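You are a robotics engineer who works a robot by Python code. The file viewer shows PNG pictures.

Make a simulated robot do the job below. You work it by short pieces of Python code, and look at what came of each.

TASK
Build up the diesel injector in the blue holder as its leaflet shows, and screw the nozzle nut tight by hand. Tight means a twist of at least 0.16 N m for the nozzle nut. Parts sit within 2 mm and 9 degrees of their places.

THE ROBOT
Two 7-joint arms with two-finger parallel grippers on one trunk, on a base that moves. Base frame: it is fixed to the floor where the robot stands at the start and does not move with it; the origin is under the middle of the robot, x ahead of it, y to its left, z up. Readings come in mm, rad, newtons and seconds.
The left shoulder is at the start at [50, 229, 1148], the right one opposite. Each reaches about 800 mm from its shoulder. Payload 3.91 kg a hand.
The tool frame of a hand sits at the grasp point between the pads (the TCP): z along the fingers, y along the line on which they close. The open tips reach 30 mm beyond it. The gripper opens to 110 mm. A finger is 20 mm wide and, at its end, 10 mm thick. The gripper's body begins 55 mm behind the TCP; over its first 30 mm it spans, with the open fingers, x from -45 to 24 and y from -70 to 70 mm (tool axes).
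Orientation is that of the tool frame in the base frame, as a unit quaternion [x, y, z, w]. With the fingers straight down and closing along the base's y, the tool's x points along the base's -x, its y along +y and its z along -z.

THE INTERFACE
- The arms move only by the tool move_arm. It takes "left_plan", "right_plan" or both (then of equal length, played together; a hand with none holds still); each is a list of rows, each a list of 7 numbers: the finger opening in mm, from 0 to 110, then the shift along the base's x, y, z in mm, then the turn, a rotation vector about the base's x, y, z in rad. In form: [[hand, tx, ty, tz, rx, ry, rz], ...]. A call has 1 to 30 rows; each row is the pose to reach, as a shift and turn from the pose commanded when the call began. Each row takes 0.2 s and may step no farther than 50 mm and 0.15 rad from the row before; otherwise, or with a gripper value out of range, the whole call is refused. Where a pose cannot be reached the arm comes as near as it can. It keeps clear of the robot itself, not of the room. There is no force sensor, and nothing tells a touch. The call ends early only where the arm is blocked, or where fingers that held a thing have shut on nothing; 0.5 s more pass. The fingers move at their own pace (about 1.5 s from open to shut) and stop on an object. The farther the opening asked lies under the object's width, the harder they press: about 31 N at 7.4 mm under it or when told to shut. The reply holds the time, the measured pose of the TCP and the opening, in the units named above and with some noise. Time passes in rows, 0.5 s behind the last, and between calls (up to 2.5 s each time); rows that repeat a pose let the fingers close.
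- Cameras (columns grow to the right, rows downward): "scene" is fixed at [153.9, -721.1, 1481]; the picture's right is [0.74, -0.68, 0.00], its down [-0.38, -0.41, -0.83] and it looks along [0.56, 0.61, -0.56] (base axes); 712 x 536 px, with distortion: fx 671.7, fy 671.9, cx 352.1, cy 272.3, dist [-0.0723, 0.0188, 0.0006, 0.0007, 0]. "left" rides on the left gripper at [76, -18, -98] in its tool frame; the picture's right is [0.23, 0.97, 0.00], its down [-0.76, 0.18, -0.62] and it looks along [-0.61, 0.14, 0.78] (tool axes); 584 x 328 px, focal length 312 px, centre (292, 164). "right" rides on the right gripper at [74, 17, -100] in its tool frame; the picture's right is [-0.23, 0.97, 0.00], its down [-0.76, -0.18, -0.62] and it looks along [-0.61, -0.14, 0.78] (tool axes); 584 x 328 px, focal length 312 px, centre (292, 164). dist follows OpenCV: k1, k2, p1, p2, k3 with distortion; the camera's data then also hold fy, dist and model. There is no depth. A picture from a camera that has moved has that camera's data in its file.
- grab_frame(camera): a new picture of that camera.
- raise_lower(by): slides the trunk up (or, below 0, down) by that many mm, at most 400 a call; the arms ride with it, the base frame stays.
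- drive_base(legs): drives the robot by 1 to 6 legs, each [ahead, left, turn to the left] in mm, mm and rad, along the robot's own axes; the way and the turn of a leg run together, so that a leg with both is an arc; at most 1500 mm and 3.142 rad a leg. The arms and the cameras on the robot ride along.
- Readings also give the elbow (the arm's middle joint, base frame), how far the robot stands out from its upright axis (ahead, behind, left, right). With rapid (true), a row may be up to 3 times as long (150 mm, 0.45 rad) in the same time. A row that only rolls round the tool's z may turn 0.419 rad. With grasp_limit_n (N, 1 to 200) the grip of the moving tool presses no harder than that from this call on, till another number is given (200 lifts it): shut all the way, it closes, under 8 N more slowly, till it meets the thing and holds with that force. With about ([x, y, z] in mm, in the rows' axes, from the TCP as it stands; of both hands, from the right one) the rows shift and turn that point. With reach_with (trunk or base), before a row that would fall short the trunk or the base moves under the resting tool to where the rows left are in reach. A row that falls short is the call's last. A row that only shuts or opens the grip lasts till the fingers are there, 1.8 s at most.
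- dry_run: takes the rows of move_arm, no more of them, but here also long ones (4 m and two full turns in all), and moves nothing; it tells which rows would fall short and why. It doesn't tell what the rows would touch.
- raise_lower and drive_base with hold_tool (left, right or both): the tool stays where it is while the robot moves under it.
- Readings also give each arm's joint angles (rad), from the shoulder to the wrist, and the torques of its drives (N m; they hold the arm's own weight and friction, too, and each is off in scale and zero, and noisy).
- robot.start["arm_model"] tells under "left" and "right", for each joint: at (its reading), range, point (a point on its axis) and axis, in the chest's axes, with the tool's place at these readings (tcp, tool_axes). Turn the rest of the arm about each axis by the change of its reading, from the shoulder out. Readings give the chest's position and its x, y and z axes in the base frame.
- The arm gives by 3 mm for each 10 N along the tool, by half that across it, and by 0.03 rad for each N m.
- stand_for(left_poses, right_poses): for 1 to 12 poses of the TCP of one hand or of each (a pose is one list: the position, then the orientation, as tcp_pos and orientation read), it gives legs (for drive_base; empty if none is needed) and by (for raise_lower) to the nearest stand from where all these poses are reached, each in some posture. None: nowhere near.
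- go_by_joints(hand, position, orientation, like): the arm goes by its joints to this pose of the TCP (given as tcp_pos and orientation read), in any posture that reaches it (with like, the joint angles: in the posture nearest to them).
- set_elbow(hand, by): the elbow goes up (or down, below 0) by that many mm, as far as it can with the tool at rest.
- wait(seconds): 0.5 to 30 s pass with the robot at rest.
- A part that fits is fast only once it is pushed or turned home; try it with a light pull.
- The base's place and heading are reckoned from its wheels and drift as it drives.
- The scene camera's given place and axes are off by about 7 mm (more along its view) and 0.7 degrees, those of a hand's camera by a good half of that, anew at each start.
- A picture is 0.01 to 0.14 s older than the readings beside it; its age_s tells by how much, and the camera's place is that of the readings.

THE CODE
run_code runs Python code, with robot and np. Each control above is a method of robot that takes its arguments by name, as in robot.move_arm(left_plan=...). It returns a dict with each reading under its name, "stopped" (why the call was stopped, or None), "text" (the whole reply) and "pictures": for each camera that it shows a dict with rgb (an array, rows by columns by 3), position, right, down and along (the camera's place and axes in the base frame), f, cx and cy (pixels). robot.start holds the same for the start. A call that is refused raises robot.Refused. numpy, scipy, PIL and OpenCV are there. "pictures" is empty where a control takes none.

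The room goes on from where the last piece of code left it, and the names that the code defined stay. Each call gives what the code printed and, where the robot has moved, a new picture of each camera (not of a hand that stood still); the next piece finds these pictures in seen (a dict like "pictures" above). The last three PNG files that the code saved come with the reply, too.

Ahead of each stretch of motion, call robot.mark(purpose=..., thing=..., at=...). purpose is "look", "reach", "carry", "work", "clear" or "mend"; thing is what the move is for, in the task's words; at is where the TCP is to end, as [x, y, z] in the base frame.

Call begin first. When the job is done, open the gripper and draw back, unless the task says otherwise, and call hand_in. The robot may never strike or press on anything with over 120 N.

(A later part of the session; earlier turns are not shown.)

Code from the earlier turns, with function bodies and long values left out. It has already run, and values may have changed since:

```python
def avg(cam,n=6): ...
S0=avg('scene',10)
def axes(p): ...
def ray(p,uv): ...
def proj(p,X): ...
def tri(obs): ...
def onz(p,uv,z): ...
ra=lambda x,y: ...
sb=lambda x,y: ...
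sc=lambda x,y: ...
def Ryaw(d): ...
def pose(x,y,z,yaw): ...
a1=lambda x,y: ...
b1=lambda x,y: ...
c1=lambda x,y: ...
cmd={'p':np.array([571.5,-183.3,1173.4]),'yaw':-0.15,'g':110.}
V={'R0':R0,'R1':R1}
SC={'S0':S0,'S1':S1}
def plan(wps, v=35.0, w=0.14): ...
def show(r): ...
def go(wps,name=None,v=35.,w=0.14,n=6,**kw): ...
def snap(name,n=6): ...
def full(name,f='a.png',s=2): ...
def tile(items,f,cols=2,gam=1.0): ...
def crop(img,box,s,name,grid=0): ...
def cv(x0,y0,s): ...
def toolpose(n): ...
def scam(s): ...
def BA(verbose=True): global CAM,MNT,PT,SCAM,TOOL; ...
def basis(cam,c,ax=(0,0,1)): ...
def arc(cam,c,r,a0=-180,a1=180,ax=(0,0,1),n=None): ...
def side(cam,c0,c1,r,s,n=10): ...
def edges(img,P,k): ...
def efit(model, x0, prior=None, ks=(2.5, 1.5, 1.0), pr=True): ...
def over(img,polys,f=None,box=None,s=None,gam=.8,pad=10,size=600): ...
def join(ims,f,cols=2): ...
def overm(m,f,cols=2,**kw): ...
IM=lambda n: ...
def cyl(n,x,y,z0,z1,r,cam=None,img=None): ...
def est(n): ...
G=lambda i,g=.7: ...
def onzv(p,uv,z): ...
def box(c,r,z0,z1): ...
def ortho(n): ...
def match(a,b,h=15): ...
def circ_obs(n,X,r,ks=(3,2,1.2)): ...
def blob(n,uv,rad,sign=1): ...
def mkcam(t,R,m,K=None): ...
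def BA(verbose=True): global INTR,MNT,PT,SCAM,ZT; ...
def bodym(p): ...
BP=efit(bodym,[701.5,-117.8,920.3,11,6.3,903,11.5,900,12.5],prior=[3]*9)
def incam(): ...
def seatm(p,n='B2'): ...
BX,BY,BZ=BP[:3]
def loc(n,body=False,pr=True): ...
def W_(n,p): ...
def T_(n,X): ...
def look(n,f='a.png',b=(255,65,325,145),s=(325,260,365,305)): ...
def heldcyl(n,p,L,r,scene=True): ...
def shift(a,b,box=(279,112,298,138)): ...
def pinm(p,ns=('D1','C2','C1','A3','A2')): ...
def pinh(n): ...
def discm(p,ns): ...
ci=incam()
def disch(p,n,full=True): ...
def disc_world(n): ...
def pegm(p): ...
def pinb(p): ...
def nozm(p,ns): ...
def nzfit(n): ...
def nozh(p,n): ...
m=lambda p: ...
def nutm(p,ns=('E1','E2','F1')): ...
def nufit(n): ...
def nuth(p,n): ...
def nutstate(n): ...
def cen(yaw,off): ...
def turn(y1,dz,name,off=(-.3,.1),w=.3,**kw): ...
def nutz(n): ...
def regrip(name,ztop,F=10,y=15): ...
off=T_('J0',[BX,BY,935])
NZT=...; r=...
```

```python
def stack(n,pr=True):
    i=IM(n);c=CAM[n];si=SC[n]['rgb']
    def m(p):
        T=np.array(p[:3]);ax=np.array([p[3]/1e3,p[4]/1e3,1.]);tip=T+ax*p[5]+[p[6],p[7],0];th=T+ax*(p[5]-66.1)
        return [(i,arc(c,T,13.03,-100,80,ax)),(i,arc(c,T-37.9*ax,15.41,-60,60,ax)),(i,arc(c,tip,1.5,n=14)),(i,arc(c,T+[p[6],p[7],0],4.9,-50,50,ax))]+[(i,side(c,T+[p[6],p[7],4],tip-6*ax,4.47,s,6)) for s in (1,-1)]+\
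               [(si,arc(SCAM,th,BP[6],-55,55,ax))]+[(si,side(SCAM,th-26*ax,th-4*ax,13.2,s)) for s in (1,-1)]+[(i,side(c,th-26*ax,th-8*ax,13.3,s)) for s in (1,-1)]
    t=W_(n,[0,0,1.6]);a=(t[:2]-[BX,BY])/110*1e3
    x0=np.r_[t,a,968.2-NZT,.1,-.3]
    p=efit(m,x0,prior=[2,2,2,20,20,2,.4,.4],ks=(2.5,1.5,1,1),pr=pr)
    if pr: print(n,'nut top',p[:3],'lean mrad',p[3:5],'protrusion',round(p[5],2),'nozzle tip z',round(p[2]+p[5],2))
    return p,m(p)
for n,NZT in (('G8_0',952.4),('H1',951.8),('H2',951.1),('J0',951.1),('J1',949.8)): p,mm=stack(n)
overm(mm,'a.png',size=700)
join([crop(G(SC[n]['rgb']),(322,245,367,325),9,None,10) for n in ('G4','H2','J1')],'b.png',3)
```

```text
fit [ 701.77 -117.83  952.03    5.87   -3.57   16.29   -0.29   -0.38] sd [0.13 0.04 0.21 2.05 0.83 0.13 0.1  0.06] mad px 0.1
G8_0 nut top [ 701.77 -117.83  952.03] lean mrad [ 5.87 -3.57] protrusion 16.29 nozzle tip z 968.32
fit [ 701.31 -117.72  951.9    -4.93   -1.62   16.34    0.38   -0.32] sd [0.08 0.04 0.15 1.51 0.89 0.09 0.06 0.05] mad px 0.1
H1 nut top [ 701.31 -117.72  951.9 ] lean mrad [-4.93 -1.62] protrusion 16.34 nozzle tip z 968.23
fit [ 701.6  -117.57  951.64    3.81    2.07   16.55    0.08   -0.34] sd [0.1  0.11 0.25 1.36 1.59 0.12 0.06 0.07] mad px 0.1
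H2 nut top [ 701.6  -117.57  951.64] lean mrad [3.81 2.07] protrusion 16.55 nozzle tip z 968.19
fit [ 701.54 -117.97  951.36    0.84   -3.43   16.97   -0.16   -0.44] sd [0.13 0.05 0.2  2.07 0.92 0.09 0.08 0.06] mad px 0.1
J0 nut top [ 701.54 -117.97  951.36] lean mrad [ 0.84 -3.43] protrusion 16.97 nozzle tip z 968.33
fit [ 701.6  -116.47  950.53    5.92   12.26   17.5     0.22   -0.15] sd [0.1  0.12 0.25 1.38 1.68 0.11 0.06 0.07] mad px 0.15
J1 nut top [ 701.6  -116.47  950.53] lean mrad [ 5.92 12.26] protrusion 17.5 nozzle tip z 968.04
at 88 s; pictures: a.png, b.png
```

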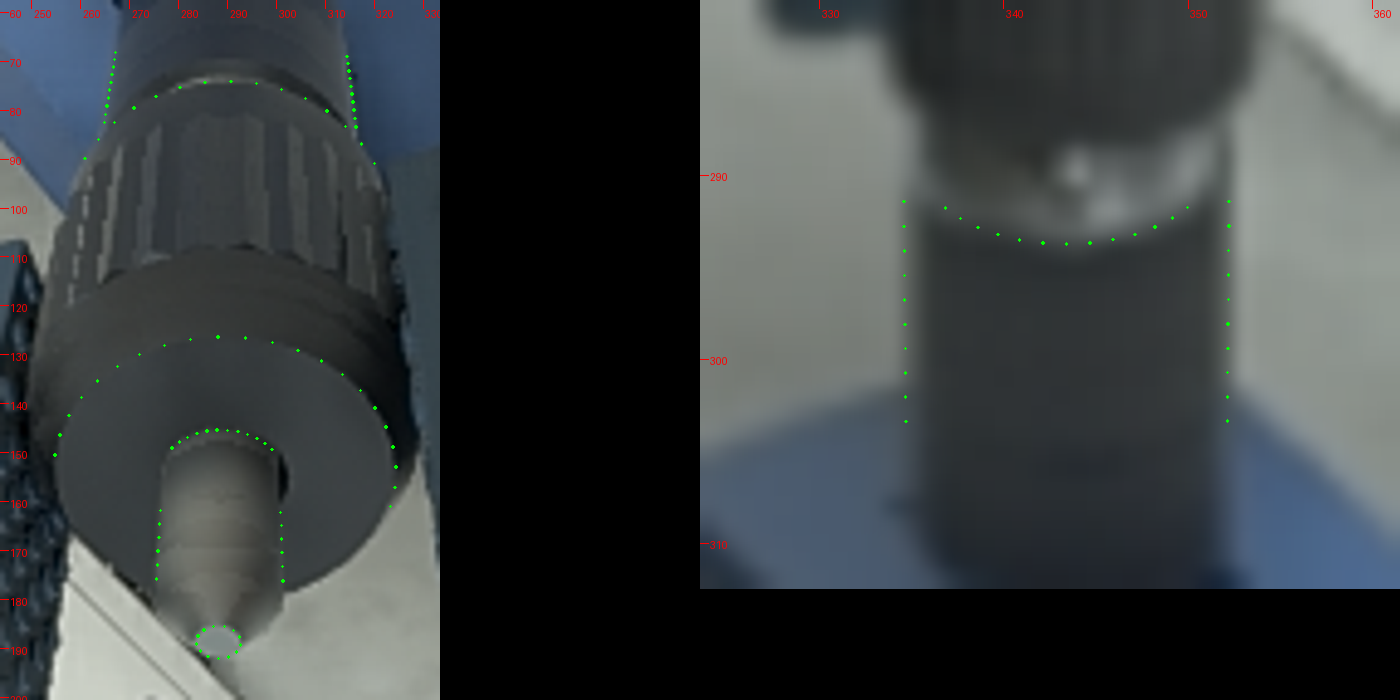

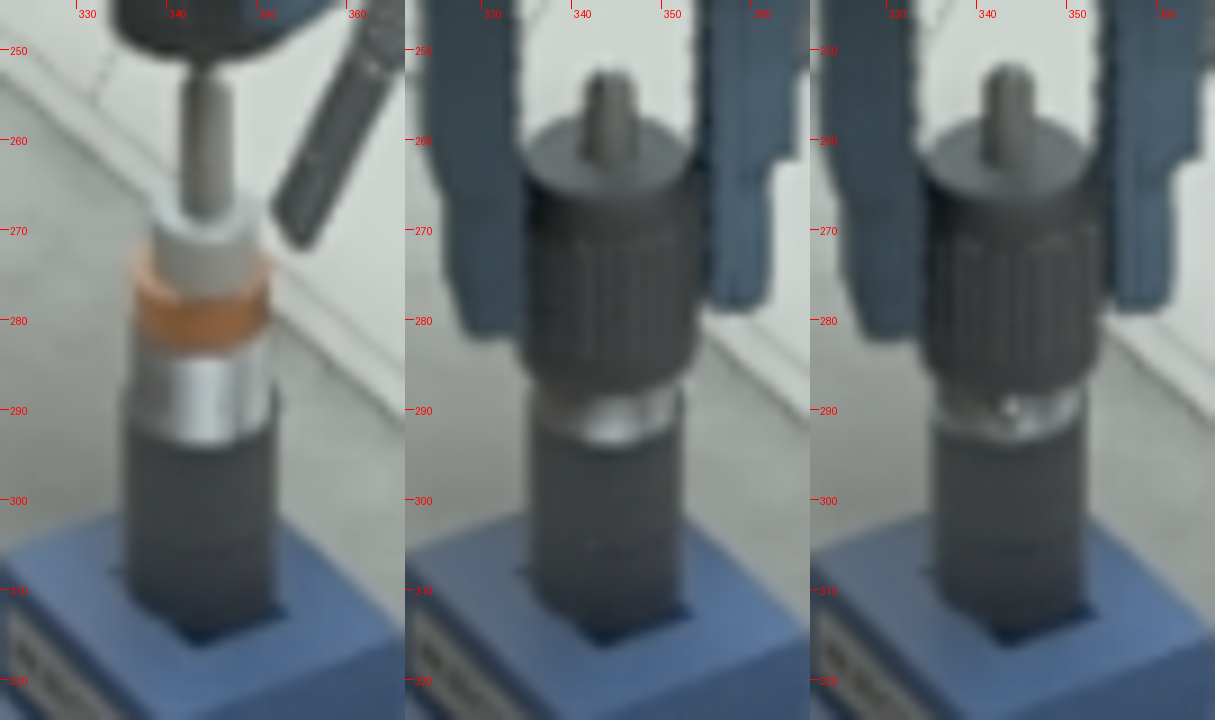

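```python
def cen(yaw,off):
    t=(15-yaw)/315;return np.array([701.5,-117.0-.9*t])-Ryaw(yaw).apply([off[0],off[1],0])[:2]
def prot(n):
    i=IM(n)
    a=efit(lambda p:[(i,arc(ci,(p[0],p[1],1.7),13.03,-100,80))],[0,0],ks=(4,2,1),pr=False)
    g=i.mean(2);prof=g[170:215,283:295].mean(1)
    return a
NZT=949.5
r=regrip('K0',NZT);NZT=nutz('K0');off=T_('K0',[BX,BY,935]);print('off',off)
if abs(NZT-949.6)<1.2 and abs(off[0])<1.3:
    r=turn(-300,-2.4,'K1',off=(off[0]*.5,0),w=.35);NZT-=1.75;NZT=nutz('K1')
    join([crop(G(V[n]['rgb']),(245,55,335,215),4,None,10) for n in ('H2','J1','K0','K1')],'a.png',4)
    join([crop(G(SC[n]['rgb']),(322,245,367,325),9,None,10) for n in ('H2','J1','K1')],'b.png',3)
```

```text
t 92.8 stop None cmd [ 701.5 -117.   950.8] 15 meas-cmd [-2.  -1.   0.5] rot mrad [-1.2  -6.21  3.04] gap 29.9
   q [-1.072, 2.334, 0.857, 1.724, -1.269, 1.199, -2.67] tq [11.83, 2.43, 5.69, -1.83, 0.04, 0.01, -0.04] trunk [-368.0, 135.0]
   cam-cmd in tool [  74.25   15.75 -101.4 ] leftcam [ 502.5  127.3 1241.8] lefttcp [577.4, 143.1, 1144.3]
K0 tip [ 701.33 -117.88  921.68] tip-cmd [-0.17 -0.88  0.88] rot [ 1.29 -3.26  1.2 ] corr [ 0.27 -0.   -0.32  0.23  0.8  -1.42] sd [0.03 0.05 0.02] n 217
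fit [949.8] sd [0.14] mad px 0.17
off [-0.28  0.04 16.68]
t 96.5 stop None cmd [ 701.43 -118.02  948.4 ] -300.0 meas-cmd [-0.43 -0.38  1.2 ] rot mrad [ 2.73 -0.73 -2.71] gap 29.8
   q [-0.906, 2.485, 0.565, 1.719, -1.058, 1.011, 2.74] tq [10.78, 2.12, 4.29, -3.23, -0.16, -0.12, -0.08] trunk [-368.0, 135.0]
   cam-cmd in tool [  73.65   17.21 -102.  ] leftcam [ 502.1  127.5 1242. ] lefttcp [577.1, 143.3, 1144.5]
K1 tip [ 701.59 -118.12  919.93] tip-cmd [ 0.16 -0.1   1.53] rot [ 1.29 -0.23 -4.24] corr [ 0.19 -0.29 -0.26 -1.58 -0.14 -0.46] sd [0.14 0.08 0.18] n 91
fit [948.89] sd [0.08] mad px 0.17
at 96 s; pictures: scene, a.png, b.png
```

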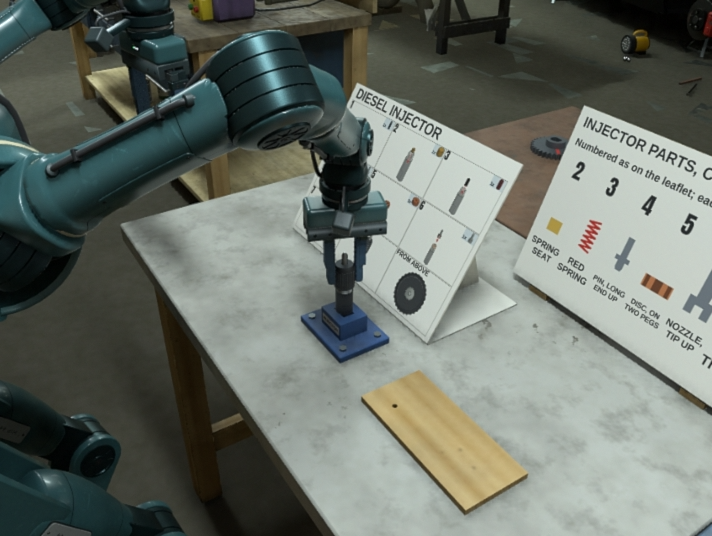

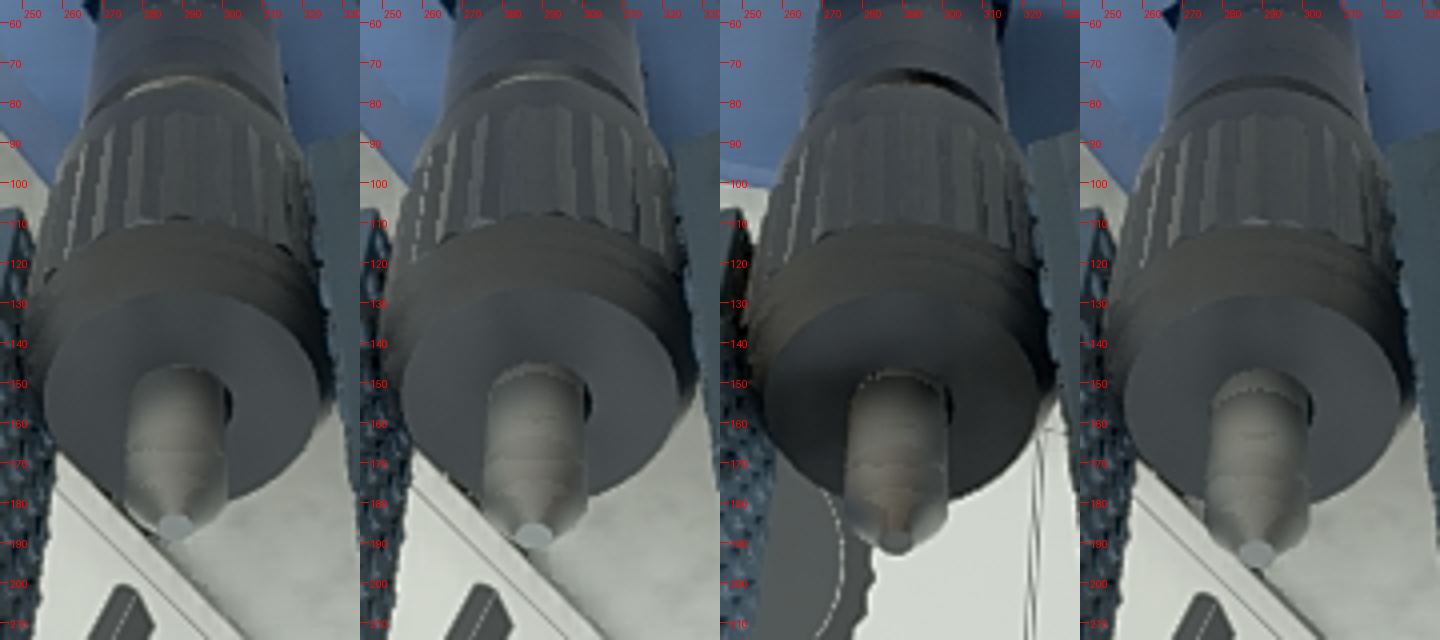

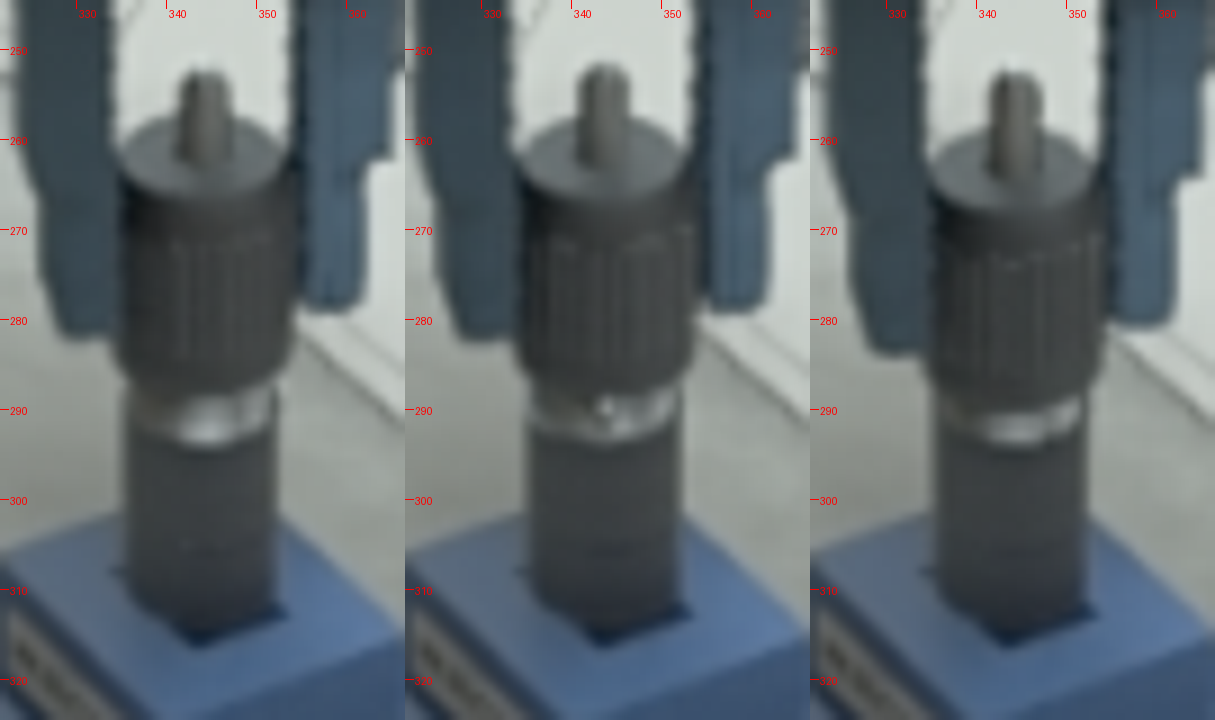

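```python
NZT=948.4
r=regrip('L0',NZT);NZT=nutz('L0');off=T_('L0',[BX,BY,935]);print('off',off)
if abs(NZT-948.4)<1.2 and abs(off[0])<1.3:
    r=turn(-300,-1.7,'L1',off=(off[0]*.5,0),w=.35);NZT-=1.3;NZT=nutz('L1')
    join([crop(G(V[n]['rgb']),(245,55,335,215),4,None,10) for n in ('K0','K1','L0','L1')],'a.png',4)
    join([crop(G(SC[n]['rgb']),(322,245,367,325),9,None,10) for n in ('H2','K1','L1')],'b.png',3)
```

```text
t 101.5 stop None cmd [ 701.5 -117.   949.7] 15 meas-cmd [ 0.  -0.7  0.6] rot mrad [ 0.    0.   -1.19] gap 31.1
   q [-1.059, 2.351, 0.827, 1.719, -1.253, 1.178, -2.674] tq [11.7, 2.03, 5.77, -1.87, 0.02, 0.0, 0.0] trunk [-368.0, 135.0]
   cam-cmd in tool [  71.93   16.69 -100.5 ] leftcam [ 502.5  127.3 1241.8] lefttcp [577.4, 143.1, 1144.3]
L0 tip [ 702.28 -117.63  919.96] tip-cmd [ 0.78 -0.63  0.26] rot [-0.14 -2.19 -1.75] corr [-0.63 -0.38 -0.32  0.36 -1.65 -0.24] sd [0.03 0.05 0.02] n 214
fit [948.5] sd [0.09] mad px 0.11
off [ 0.71  0.03 14.96]
t 105.1 stop None cmd [ 701.68 -117.59  948.  ] -300.0 meas-cmd [-0.68 -0.11  0.1 ] rot mrad [ 3.73 -2.46 -4.44] gap 31.1
   q [-0.887, 2.512, 0.527, 1.721, -1.025, 0.981, 2.724] tq [11.13, 2.74, 3.29, -2.19, 0.04, 0.35, 0.03] trunk [-368.0, 135.0]
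   cam-cmd in tool [  72.5    17.35 -100.6 ] leftcam [ 502.5  127.2 1241.9] lefttcp [577.4, 143.0, 1144.4]
L1 tip [ 702.   -117.5   918.59] tip-cmd [0.32 0.09 0.59] rot [ 2.26 -1.49 -4.54] corr [-0.11 -0.8   0.02 -0.48  1.19  0.72] sd [0.15 0.08 0.17] n 88
fit [947.06] sd [0.08] mad px 0.14
at 105 s; pictures: scene, a.png, b.png
```

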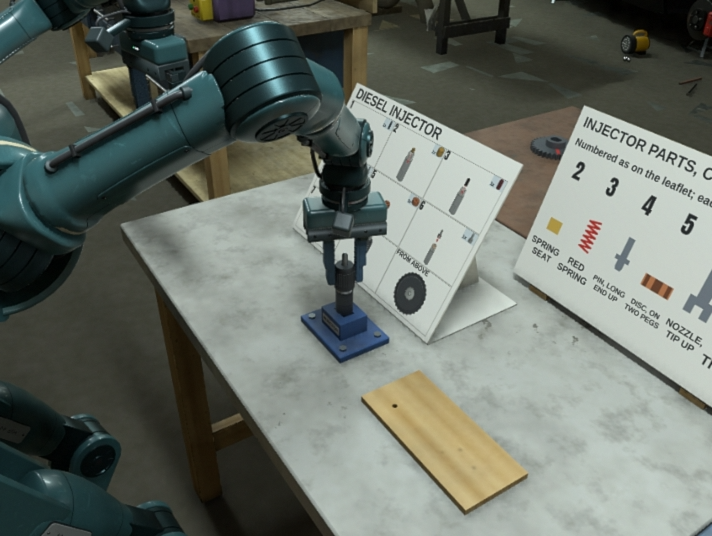

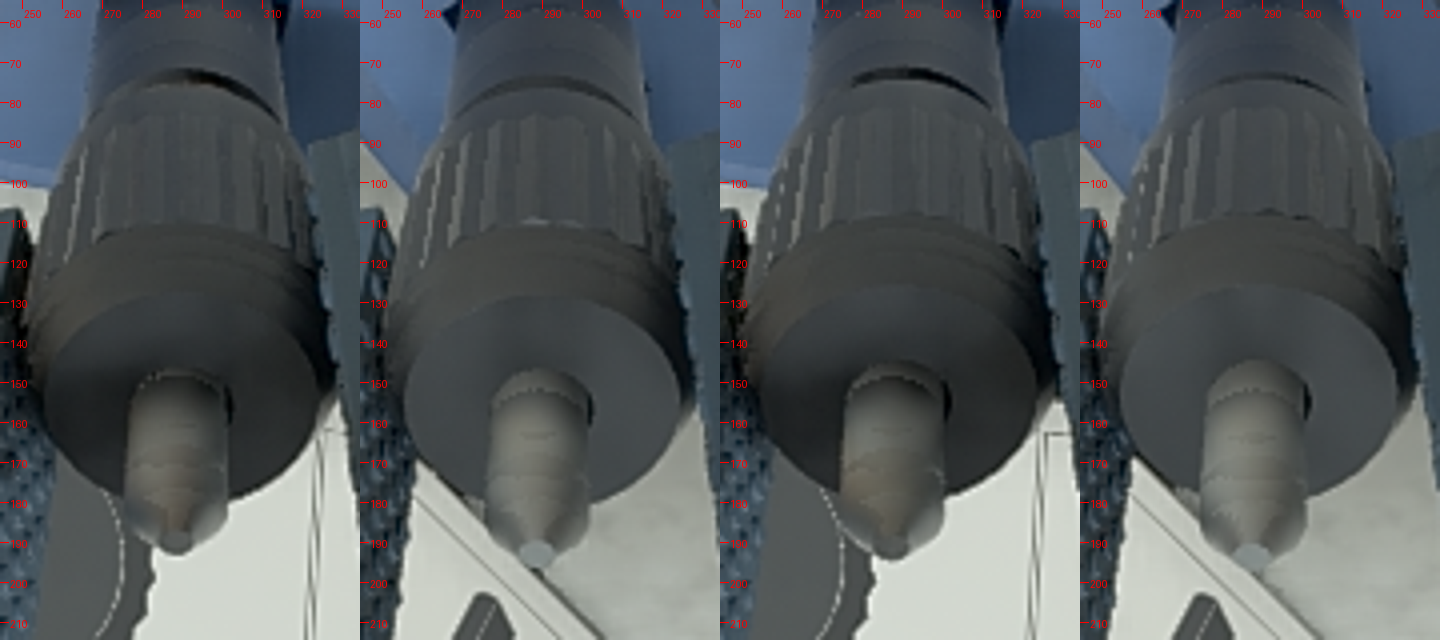

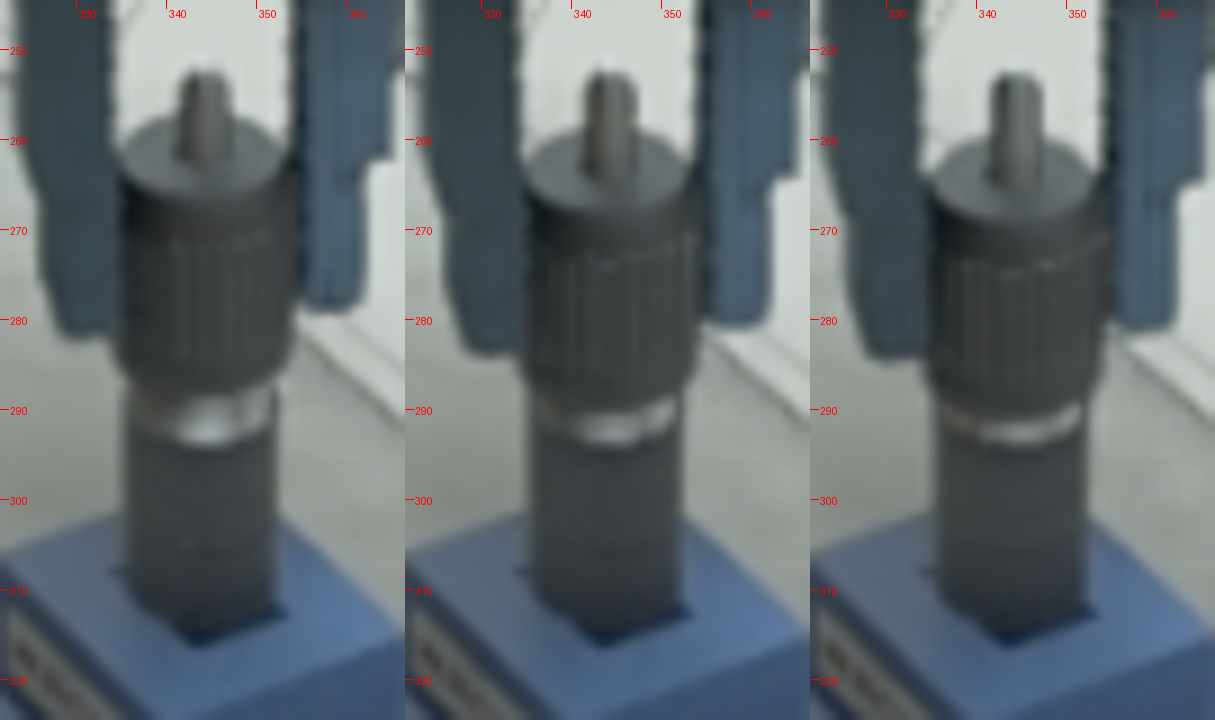

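```python
NZT=947.1
r=regrip('M0',NZT);NZT=nutz('M0');off=T_('M0',[BX,BY,935]);print('off',off);ns=['M0']
if abs(NZT-947.1)<1.2 and abs(off[0])<1.3:
    for k,y in enumerate((-90,-195,-300)):
        n='M%d'%(k+1);ns.append(n)
        r=turn(y,-.55,n,off=(off[0]*.5,0),w=.31);NZT-=.4;NZT=nutz(n)
        if abs(r['right_joint torques'][6])>.12: break
    join([crop(G(V[n]['rgb']),(245,55,335,215),4,None,10) for n in ns],'a.png',4)
    join([crop(G(SC[n]['rgb']),(322,245,367,325),8,None,10) for n in ns],'b.png',4)
```

```text
t 110.2 stop None cmd [ 701.5 -117.   948.4] 15 meas-cmd [1.  0.3 0.7] rot mrad [ 4.23 -1.46  3.04] gap 29.9
   q [-1.066, 2.342, 0.843, 1.719, -1.257, 1.189, -2.677] tq [11.92, 2.89, 5.59, -2.08, 0.0, 0.05, 0.0] trunk [-368.0, 135.0]
   cam-cmd in tool [  72.33   15.97 -101.4 ] leftcam [ 502.5  127.3 1241.8] lefttcp [577.4, 143.1, 1144.3]
M0 tip [ 702.03 -117.83  919.69] tip-cmd [ 0.53 -0.83  1.29] rot [ 3.14 -1.48  1.24] corr [-1.12 -0.95  0.11 -0.43 -0.34 -0.71] sd [0.04 0.06 0.02] n 210
fit [947.22] sd [0.1] mad px 0.08
off [ 0.42  0.21 14.69]
t 111.9 stop None cmd [ 701.5  -117.51  947.85] -90.0 meas-cmd [0.8  0.61 0.75] rot mrad [ 1.41 -1.41 -2.83] gap 29.9
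   q [-0.956, 2.431, 0.658, 1.719, -1.136, 1.073, -0.885] tq [12.12, 2.98, 5.05, -2.54, 0.1, 0.01, 0.04] trunk [-368.0, 135.0]
   cam-cmd in tool [  74.41   18.5  -101.45] leftcam [ 502.5  127.2 1241.9] lefttcp [577.4, 143.0, 1144.3]
M1 tip [ 701.66 -118.37  919.42] tip-cmd [ 0.16 -0.86  1.57] rot [ 0.38 -0.87 -3.01] corr [-0.97 -1.4   0.39 -0.05  0.31  0.81] sd [0.1  0.09 0.1 ] n 96
fit [947.37] sd [0.06] mad px 0.24
t 113.5 stop None cmd [ 701.3  -117.55  947.3 ] -195.0 meas-cmd [-0.3  -0.15  0.2 ] rot mrad [ 1.98 -0.26  1.19] gap 30.0
   q [-0.923, 2.468, 0.592, 1.724, -1.087, 1.025, 0.918] tq [11.24, 2.89, 4.54, -3.25, -0.17, 0.31, -0.03] trunk [-368.0, 135.0]
   cam-cmd in tool [  73.19   16.99 -101.9 ] leftcam [ 502.4  127.6 1241.8] lefttcp [577.3, 143.4, 1144.3]
M2 tip [ 700.66 -117.5   917.86] tip-cmd [-0.64  0.04  0.56] rot [ 0.97 -0.62  0.91] corr [-0.17 -0.08 -0.63 -0.52  0.89 -0.49] sd [0.04 0.05 0.03] n 212
fit [946.37] sd [0.06] mad px 0.16
t 115.1 stop None cmd [ 701.6  -117.72  946.75] -300.0 meas-cmd [-1.4   0.12 -0.55] rot mrad [-3.73  2.46  4.49] gap 31.0
   q [-0.888, 2.52, 0.522, 1.719, -1.021, 0.981, 2.717] tq [11.38, 2.37, 4.47, -3.06, 0.18, -0.07, 0.15] trunk [-368.0, 135.0]
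   cam-cmd in tool [  72.93   17.36 -101.65] leftcam [ 502.5  127.2 1241.9] lefttcp [577.4, 143.0, 1144.4]
M3 tip [ 701.39 -118.16  916.82] tip-cmd [-0.21 -0.44  0.07] rot [-4.78  3.3   2.8 ] corr [ 0.52 -0.79 -0.49 -0.53  0.46  0.33] sd [0.14 0.08 0.19] n 84
fit [946.71] sd [0.07] mad px 0.1
at 115 s; pictures: scene, a.png, b.png
```

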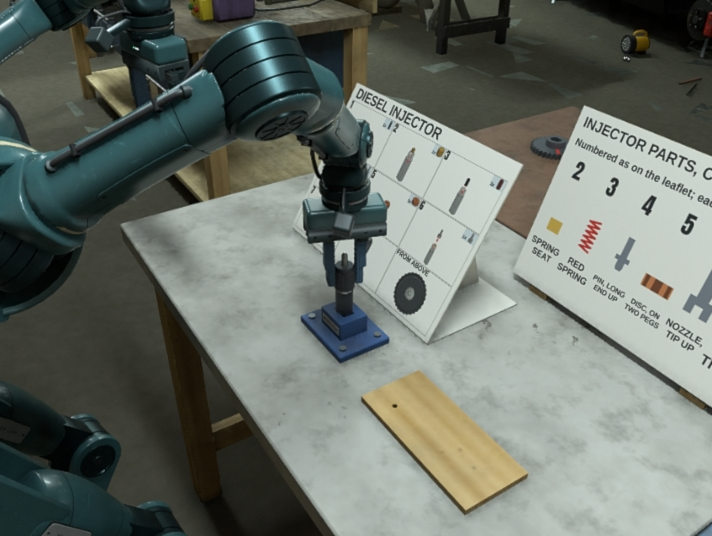

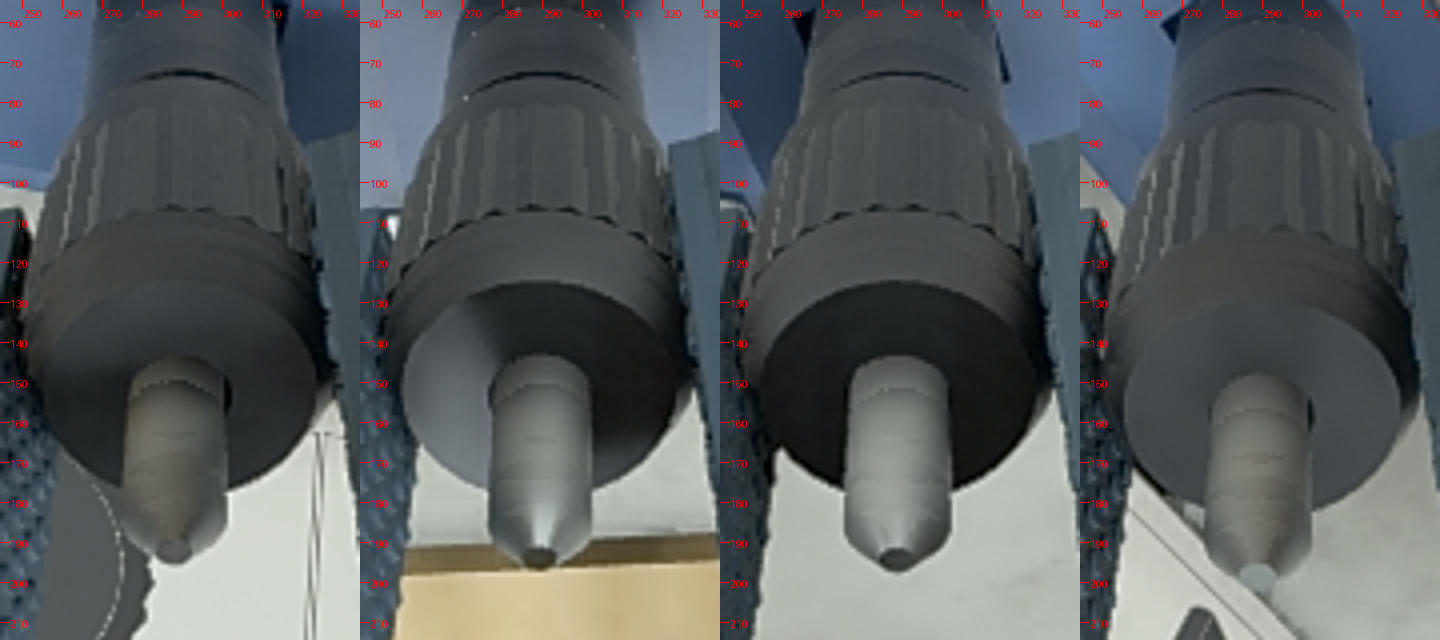

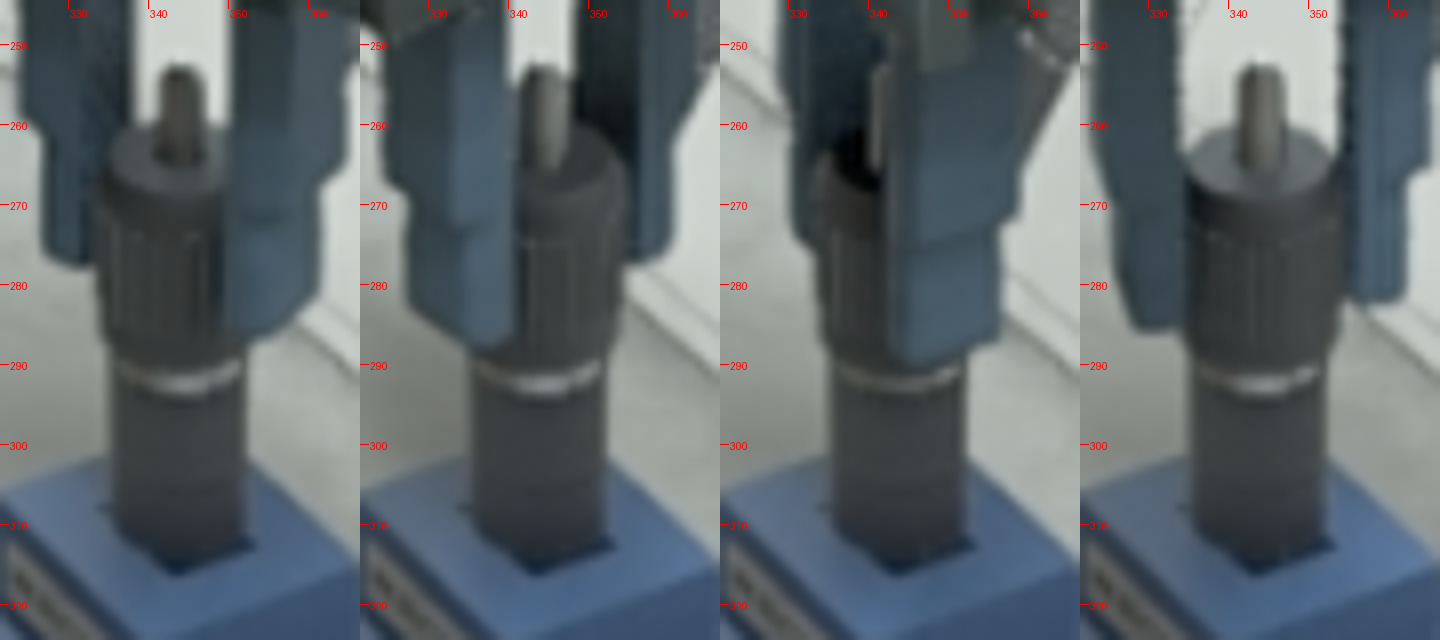

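```python
p=cmd['p'].copy()
r=go([(p,-300,0),(p,-300,0),(p,-308,0)],'N1',w=.04,grasp_limit_n=24);NZT=nutz('N1')
print(shift('M3','N1',(268,88,310,116)))
join([crop(G(V[n]['rgb']),(235,30,345,215),4,None,10) for n in ('M3','N1')],'a.png',4)
```

```text
t 116.6 stop None cmd [ 701.6  -117.72  946.75] -308 meas-cmd [-1.8  -0.38 -0.45] rot mrad [-0.88  1.8   3.62] gap 30.9
   q [-0.874, 2.532, 0.496, 1.721, -0.995, 0.963, 2.838] tq [12.55, 3.06, 5.27, -4.19, 0.1, -0.34, 0.17] trunk [-368.0, 135.0]
   cam-cmd in tool [  74.42   16.35 -101.45] leftcam [ 502.6  127.  1241.8] lefttcp [577.5, 142.9, 1144.2]
N1 tip [ 701.16 -118.76  917.42] tip-cmd [-0.45 -1.04  0.67] rot [-1.57  2.02  9.55] corr [ 0.35 -0.42  0.05 -0.07  0.5   5.7 ] sd [0.16 0.08 0.17] n 86
fit [947.33] sd [0.07] mad px 0.1
(array([-3.8,  6.2]), 0.7923837304115295)
at 117 s; pictures: scene, right, a.png
```

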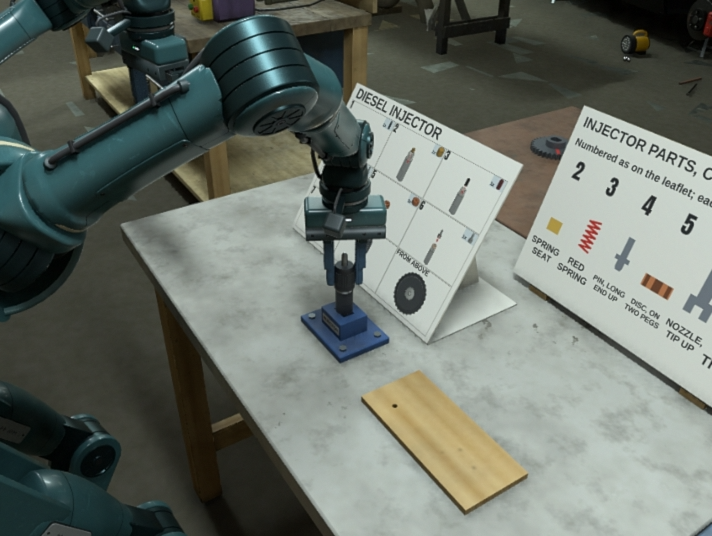

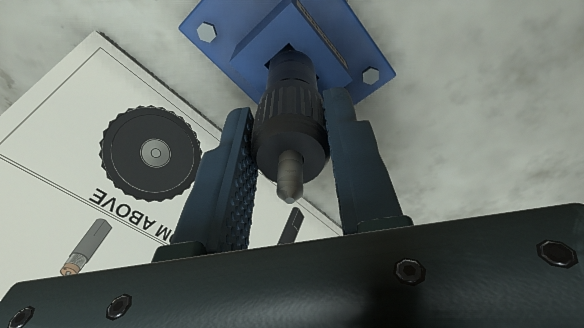

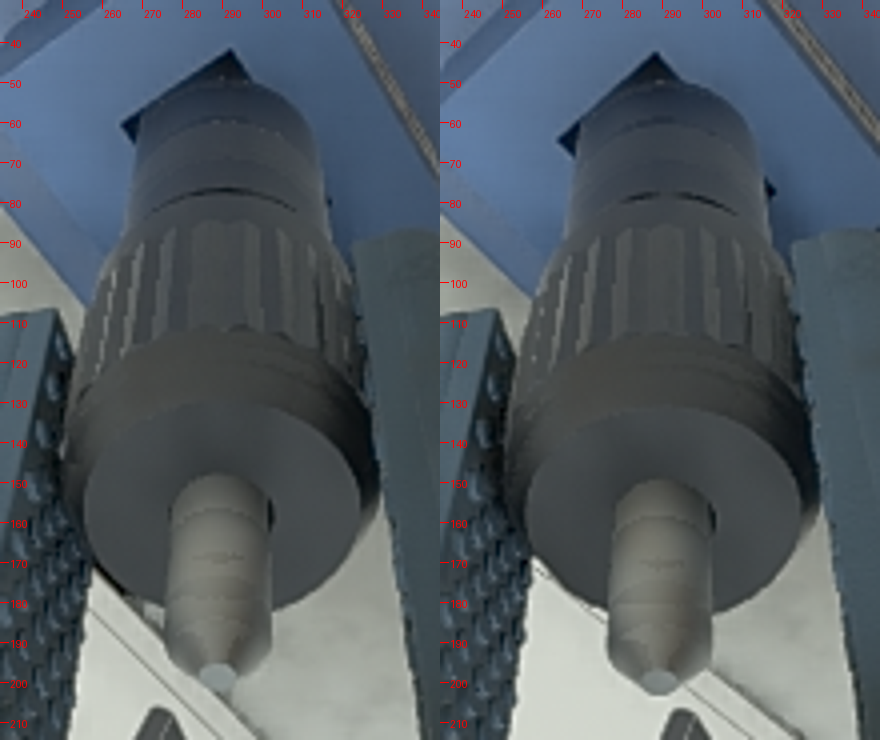

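```python
p=cmd['p'].copy();q=(701.6,-117.5,947.0)
r=go([(p,-308,42),(q,-260,42),(q,-260,42),(q,-260,0)],'N2',w=.3,grasp_limit_n=30);NZT=946.4;NZT=nutz('N2');ns=['N2']
for k in range(3):
    n='N%d'%(3+k);ns.append(n)
    r=go([(q,cmd['yaw']-5,0)],n,w=.045);nutz(n);print(shift('N2',n,(270,90,308,114)))
    if r['right_joint torques'][6]>.28: break
join([crop(G(V[n]['rgb']),(240,30,340,215),4,None,10) for n in ns],'a.png',4)
```

```text
t 118.9 stop None cmd [ 701.6 -117.5  947. ] -260 meas-cmd [-1.  -0.2  2.2] rot mrad [0.   0.   3.97] gap 29.7
   q [-0.935, 2.457, 0.614, 1.719, -1.105, 1.044, 2.058] tq [11.69, 2.94, 4.81, -2.64, 0.0, 0.13, 0.0] trunk [-368.0, 135.0]
   cam-cmd in tool [  74.53   16.7  -100.9 ] leftcam [ 502.6  127.3 1241.8] lefttcp [577.5, 143.1, 1144.3]
N2 tip [ 701.78 -118.18  918.38] tip-cmd [ 0.18 -0.68  1.38] rot [-1.79  0.15  3.97] corr [ 0.52 -0.18  0.05 -0.92 -0.53  0.75] sd [0.16 0.14 0.27] n 60
fit [946.92] sd [0.07] mad px 0.11
t 119.6 stop None cmd [ 701.6 -117.5  947. ] -265 meas-cmd [-1.1 -0.1  2.2] rot mrad [-2.83 -0.12 11.8 ] gap 29.7
   q [-0.929, 2.466, 0.6, 1.721, -1.094, 1.035, 2.135] tq [11.62, 3.12, 4.65, -1.66, 0.74, 0.04, 0.27] trunk [-368.0, 135.0]
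   cam-cmd in tool [  74.4    17.05 -102.4 ] leftcam [ 502.7  127.1 1241.8] lefttcp [577.6, 142.9, 1144.2]
N3 tip [ 701.77 -118.25  918.55] tip-cmd [ 0.17 -0.75  1.55] rot [-3.25  0.03 12.84] corr [ 1.11 -0.25 -0.63 -0.36 -0.48  2.27] sd [0.19 0.17 0.26] n 59
fit [947.15] sd [0.07] mad px 0.07
(array([0., 0.]), 0.9042684435844421)
t 120.3 stop None cmd [ 701.6 -117.5  947. ] -270 meas-cmd [-1.1  1.5  0.4] rot mrad [ 0.    0.   16.97] gap 29.9
   q [-0.922, 2.475, 0.588, 1.719, -1.08, 1.025, 2.211] tq [12.11, 2.62, 4.42, -2.5, 0.43, 0.07, 0.54] trunk [-368.0, 135.0]
   cam-cmd in tool [  73.4   16.1 -101.2] leftcam [ 502.6  127.3 1241.8] lefttcp [577.5, 143.1, 1144.3]
N4 tip [ 701.64 -117.14  917.73] tip-cmd [0.04 0.36 0.73] rot [-2.04  0.76 17.98] corr [ 0.62 -0.58 -0.09 -0.95  1.22  1.57] sd [0.19 0.15 0.25] n 66
fit [946.97] sd [0.05] mad px 0.09
(array([-2. , -3.6]), 0.682748019695282)
at 120 s; pictures: scene, right, a.png
```

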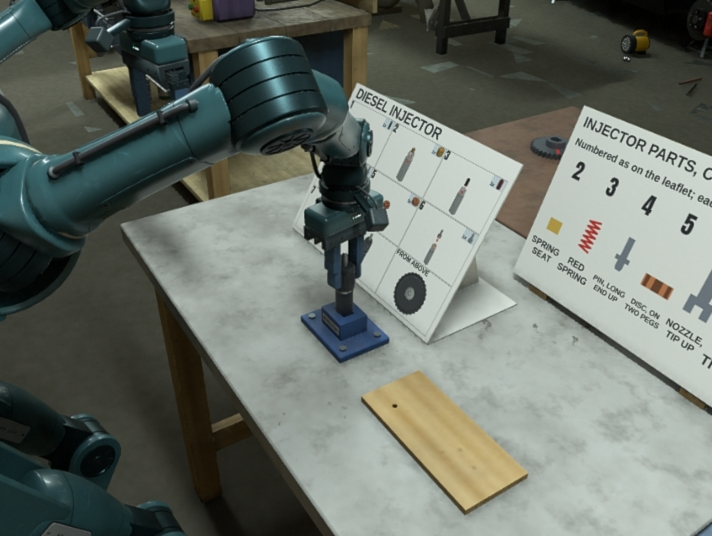

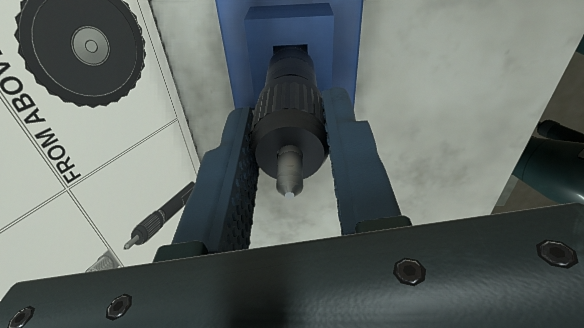

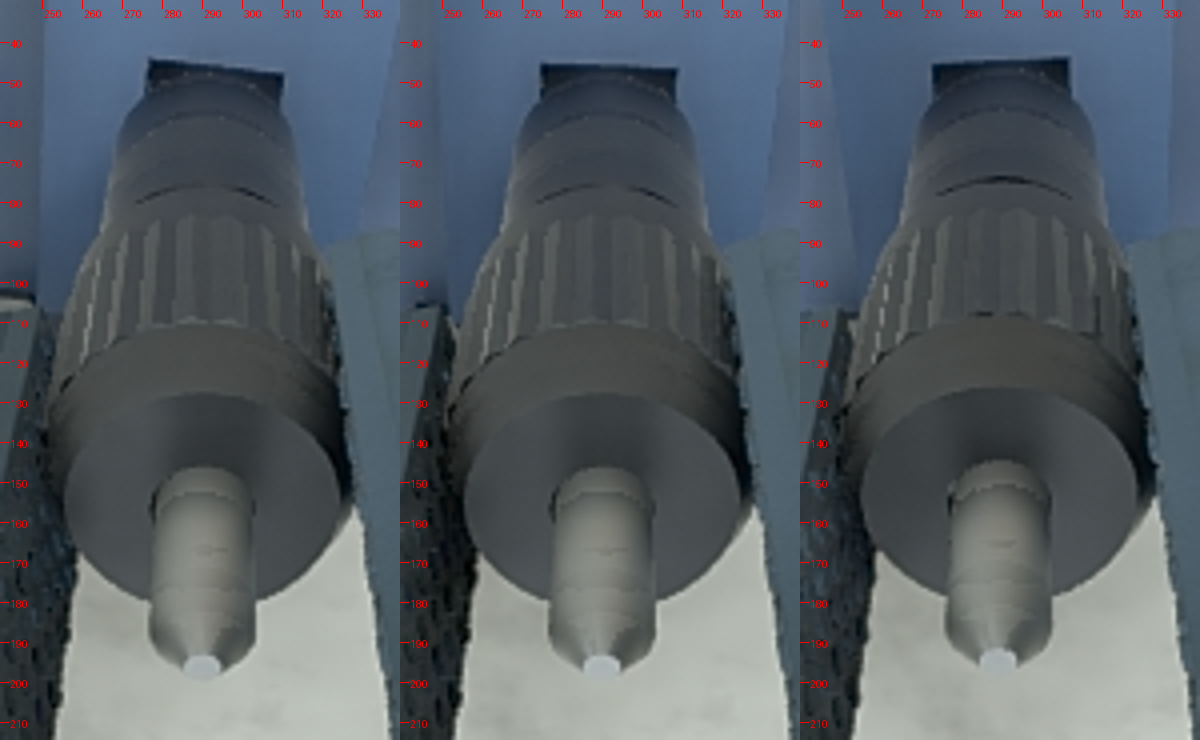

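```python
robot.mark(purpose="clear",thing="nozzle nut",at=[640,-135,1090])
p=cmd['p'].copy()
r=go([(p,-270,60),((p[0],p[1],1020),-270,60,25),((680,-123,1060),-270,60,46),((640,-135,1090),-270,60,30)],'Z',n=10,grasp_limit_n=200)
join([crop(G(S0['rgb']),(295,235,395,367),6,None,10),crop(G(SC['Z']['rgb']),(295,235,395,367),6,None,10)],'a.png')
si=SC['Z']['rgb']
over(si,[arc(SCAM,(BX,BY,946.3),13.03),arc(SCAM,(BX,BY,908.4),15.4,-90,90),arc(SCAM,(BX,BY,902.1),11.9,-70,70),arc(SCAM,(BX,BY,968.2),1.5,n=6)]+[side(SCAM,(BX,BY,870),(BX,BY,900),13.2,s) for s in (1,-1)]+[side(SCAM,(BX,BY,947),(BX,BY,963),4.5,s,5) for s in (1,-1)],'b.png',size=900)
```

```text
t 122.8 stop None cmd [ 640. -135. 1090.] -270 meas-cmd [-1.3 -0.2  0.4] rot mrad [-1.41  1.41 -1.41] gap 59.7
   q [-0.548, 2.265, 0.686, 1.885, -1.014, 1.414, 2.251] tq [8.64, 5.22, 5.23, -3.6, 0.08, 0.11, -0.06] trunk [-368.0, 135.0]
   cam-cmd in tool [  73.8   17.2 -100.6] leftcam [ 502.7  127.3 1241.8] lefttcp [577.6, 143.1, 1144.3]
at 123 s; pictures: scene, right, a.png, b.png
```

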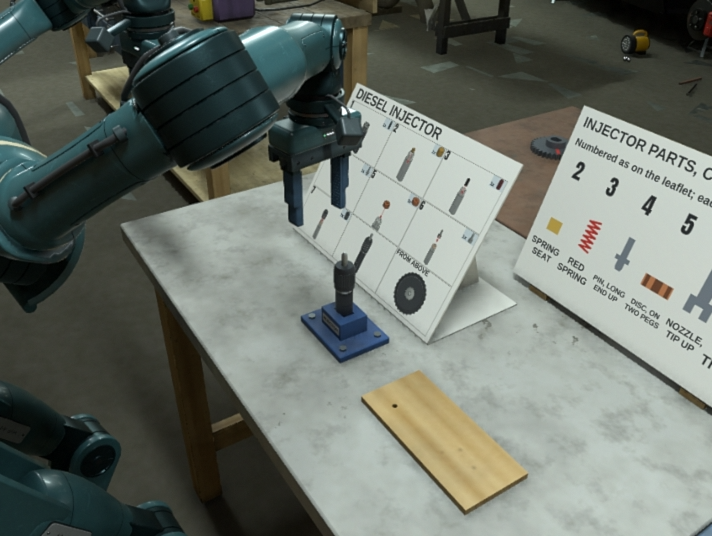

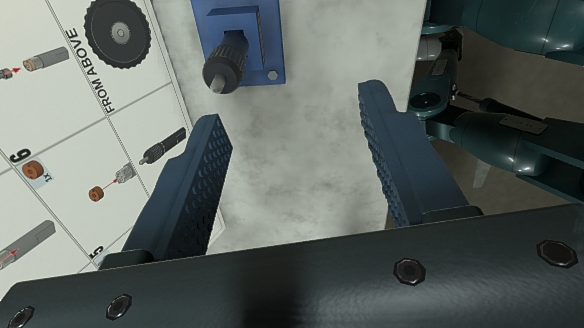

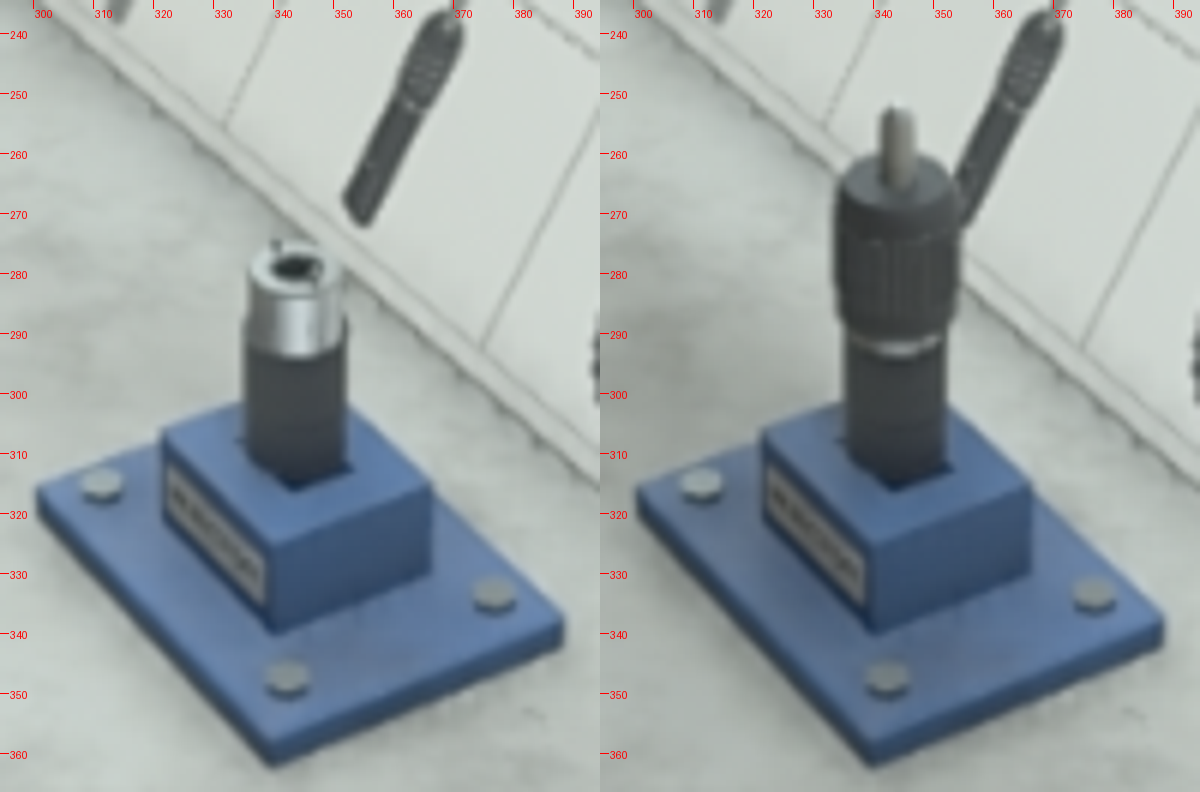

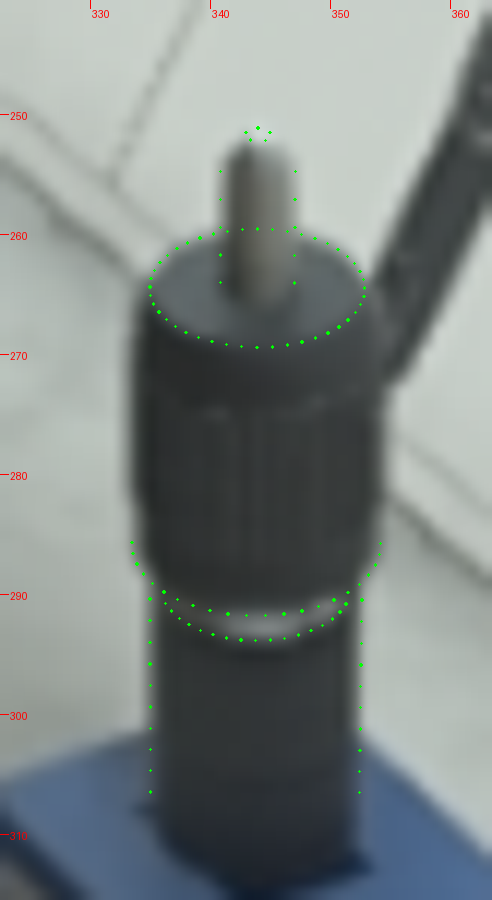

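Request:
hand_in()

```text
Handed in.
```

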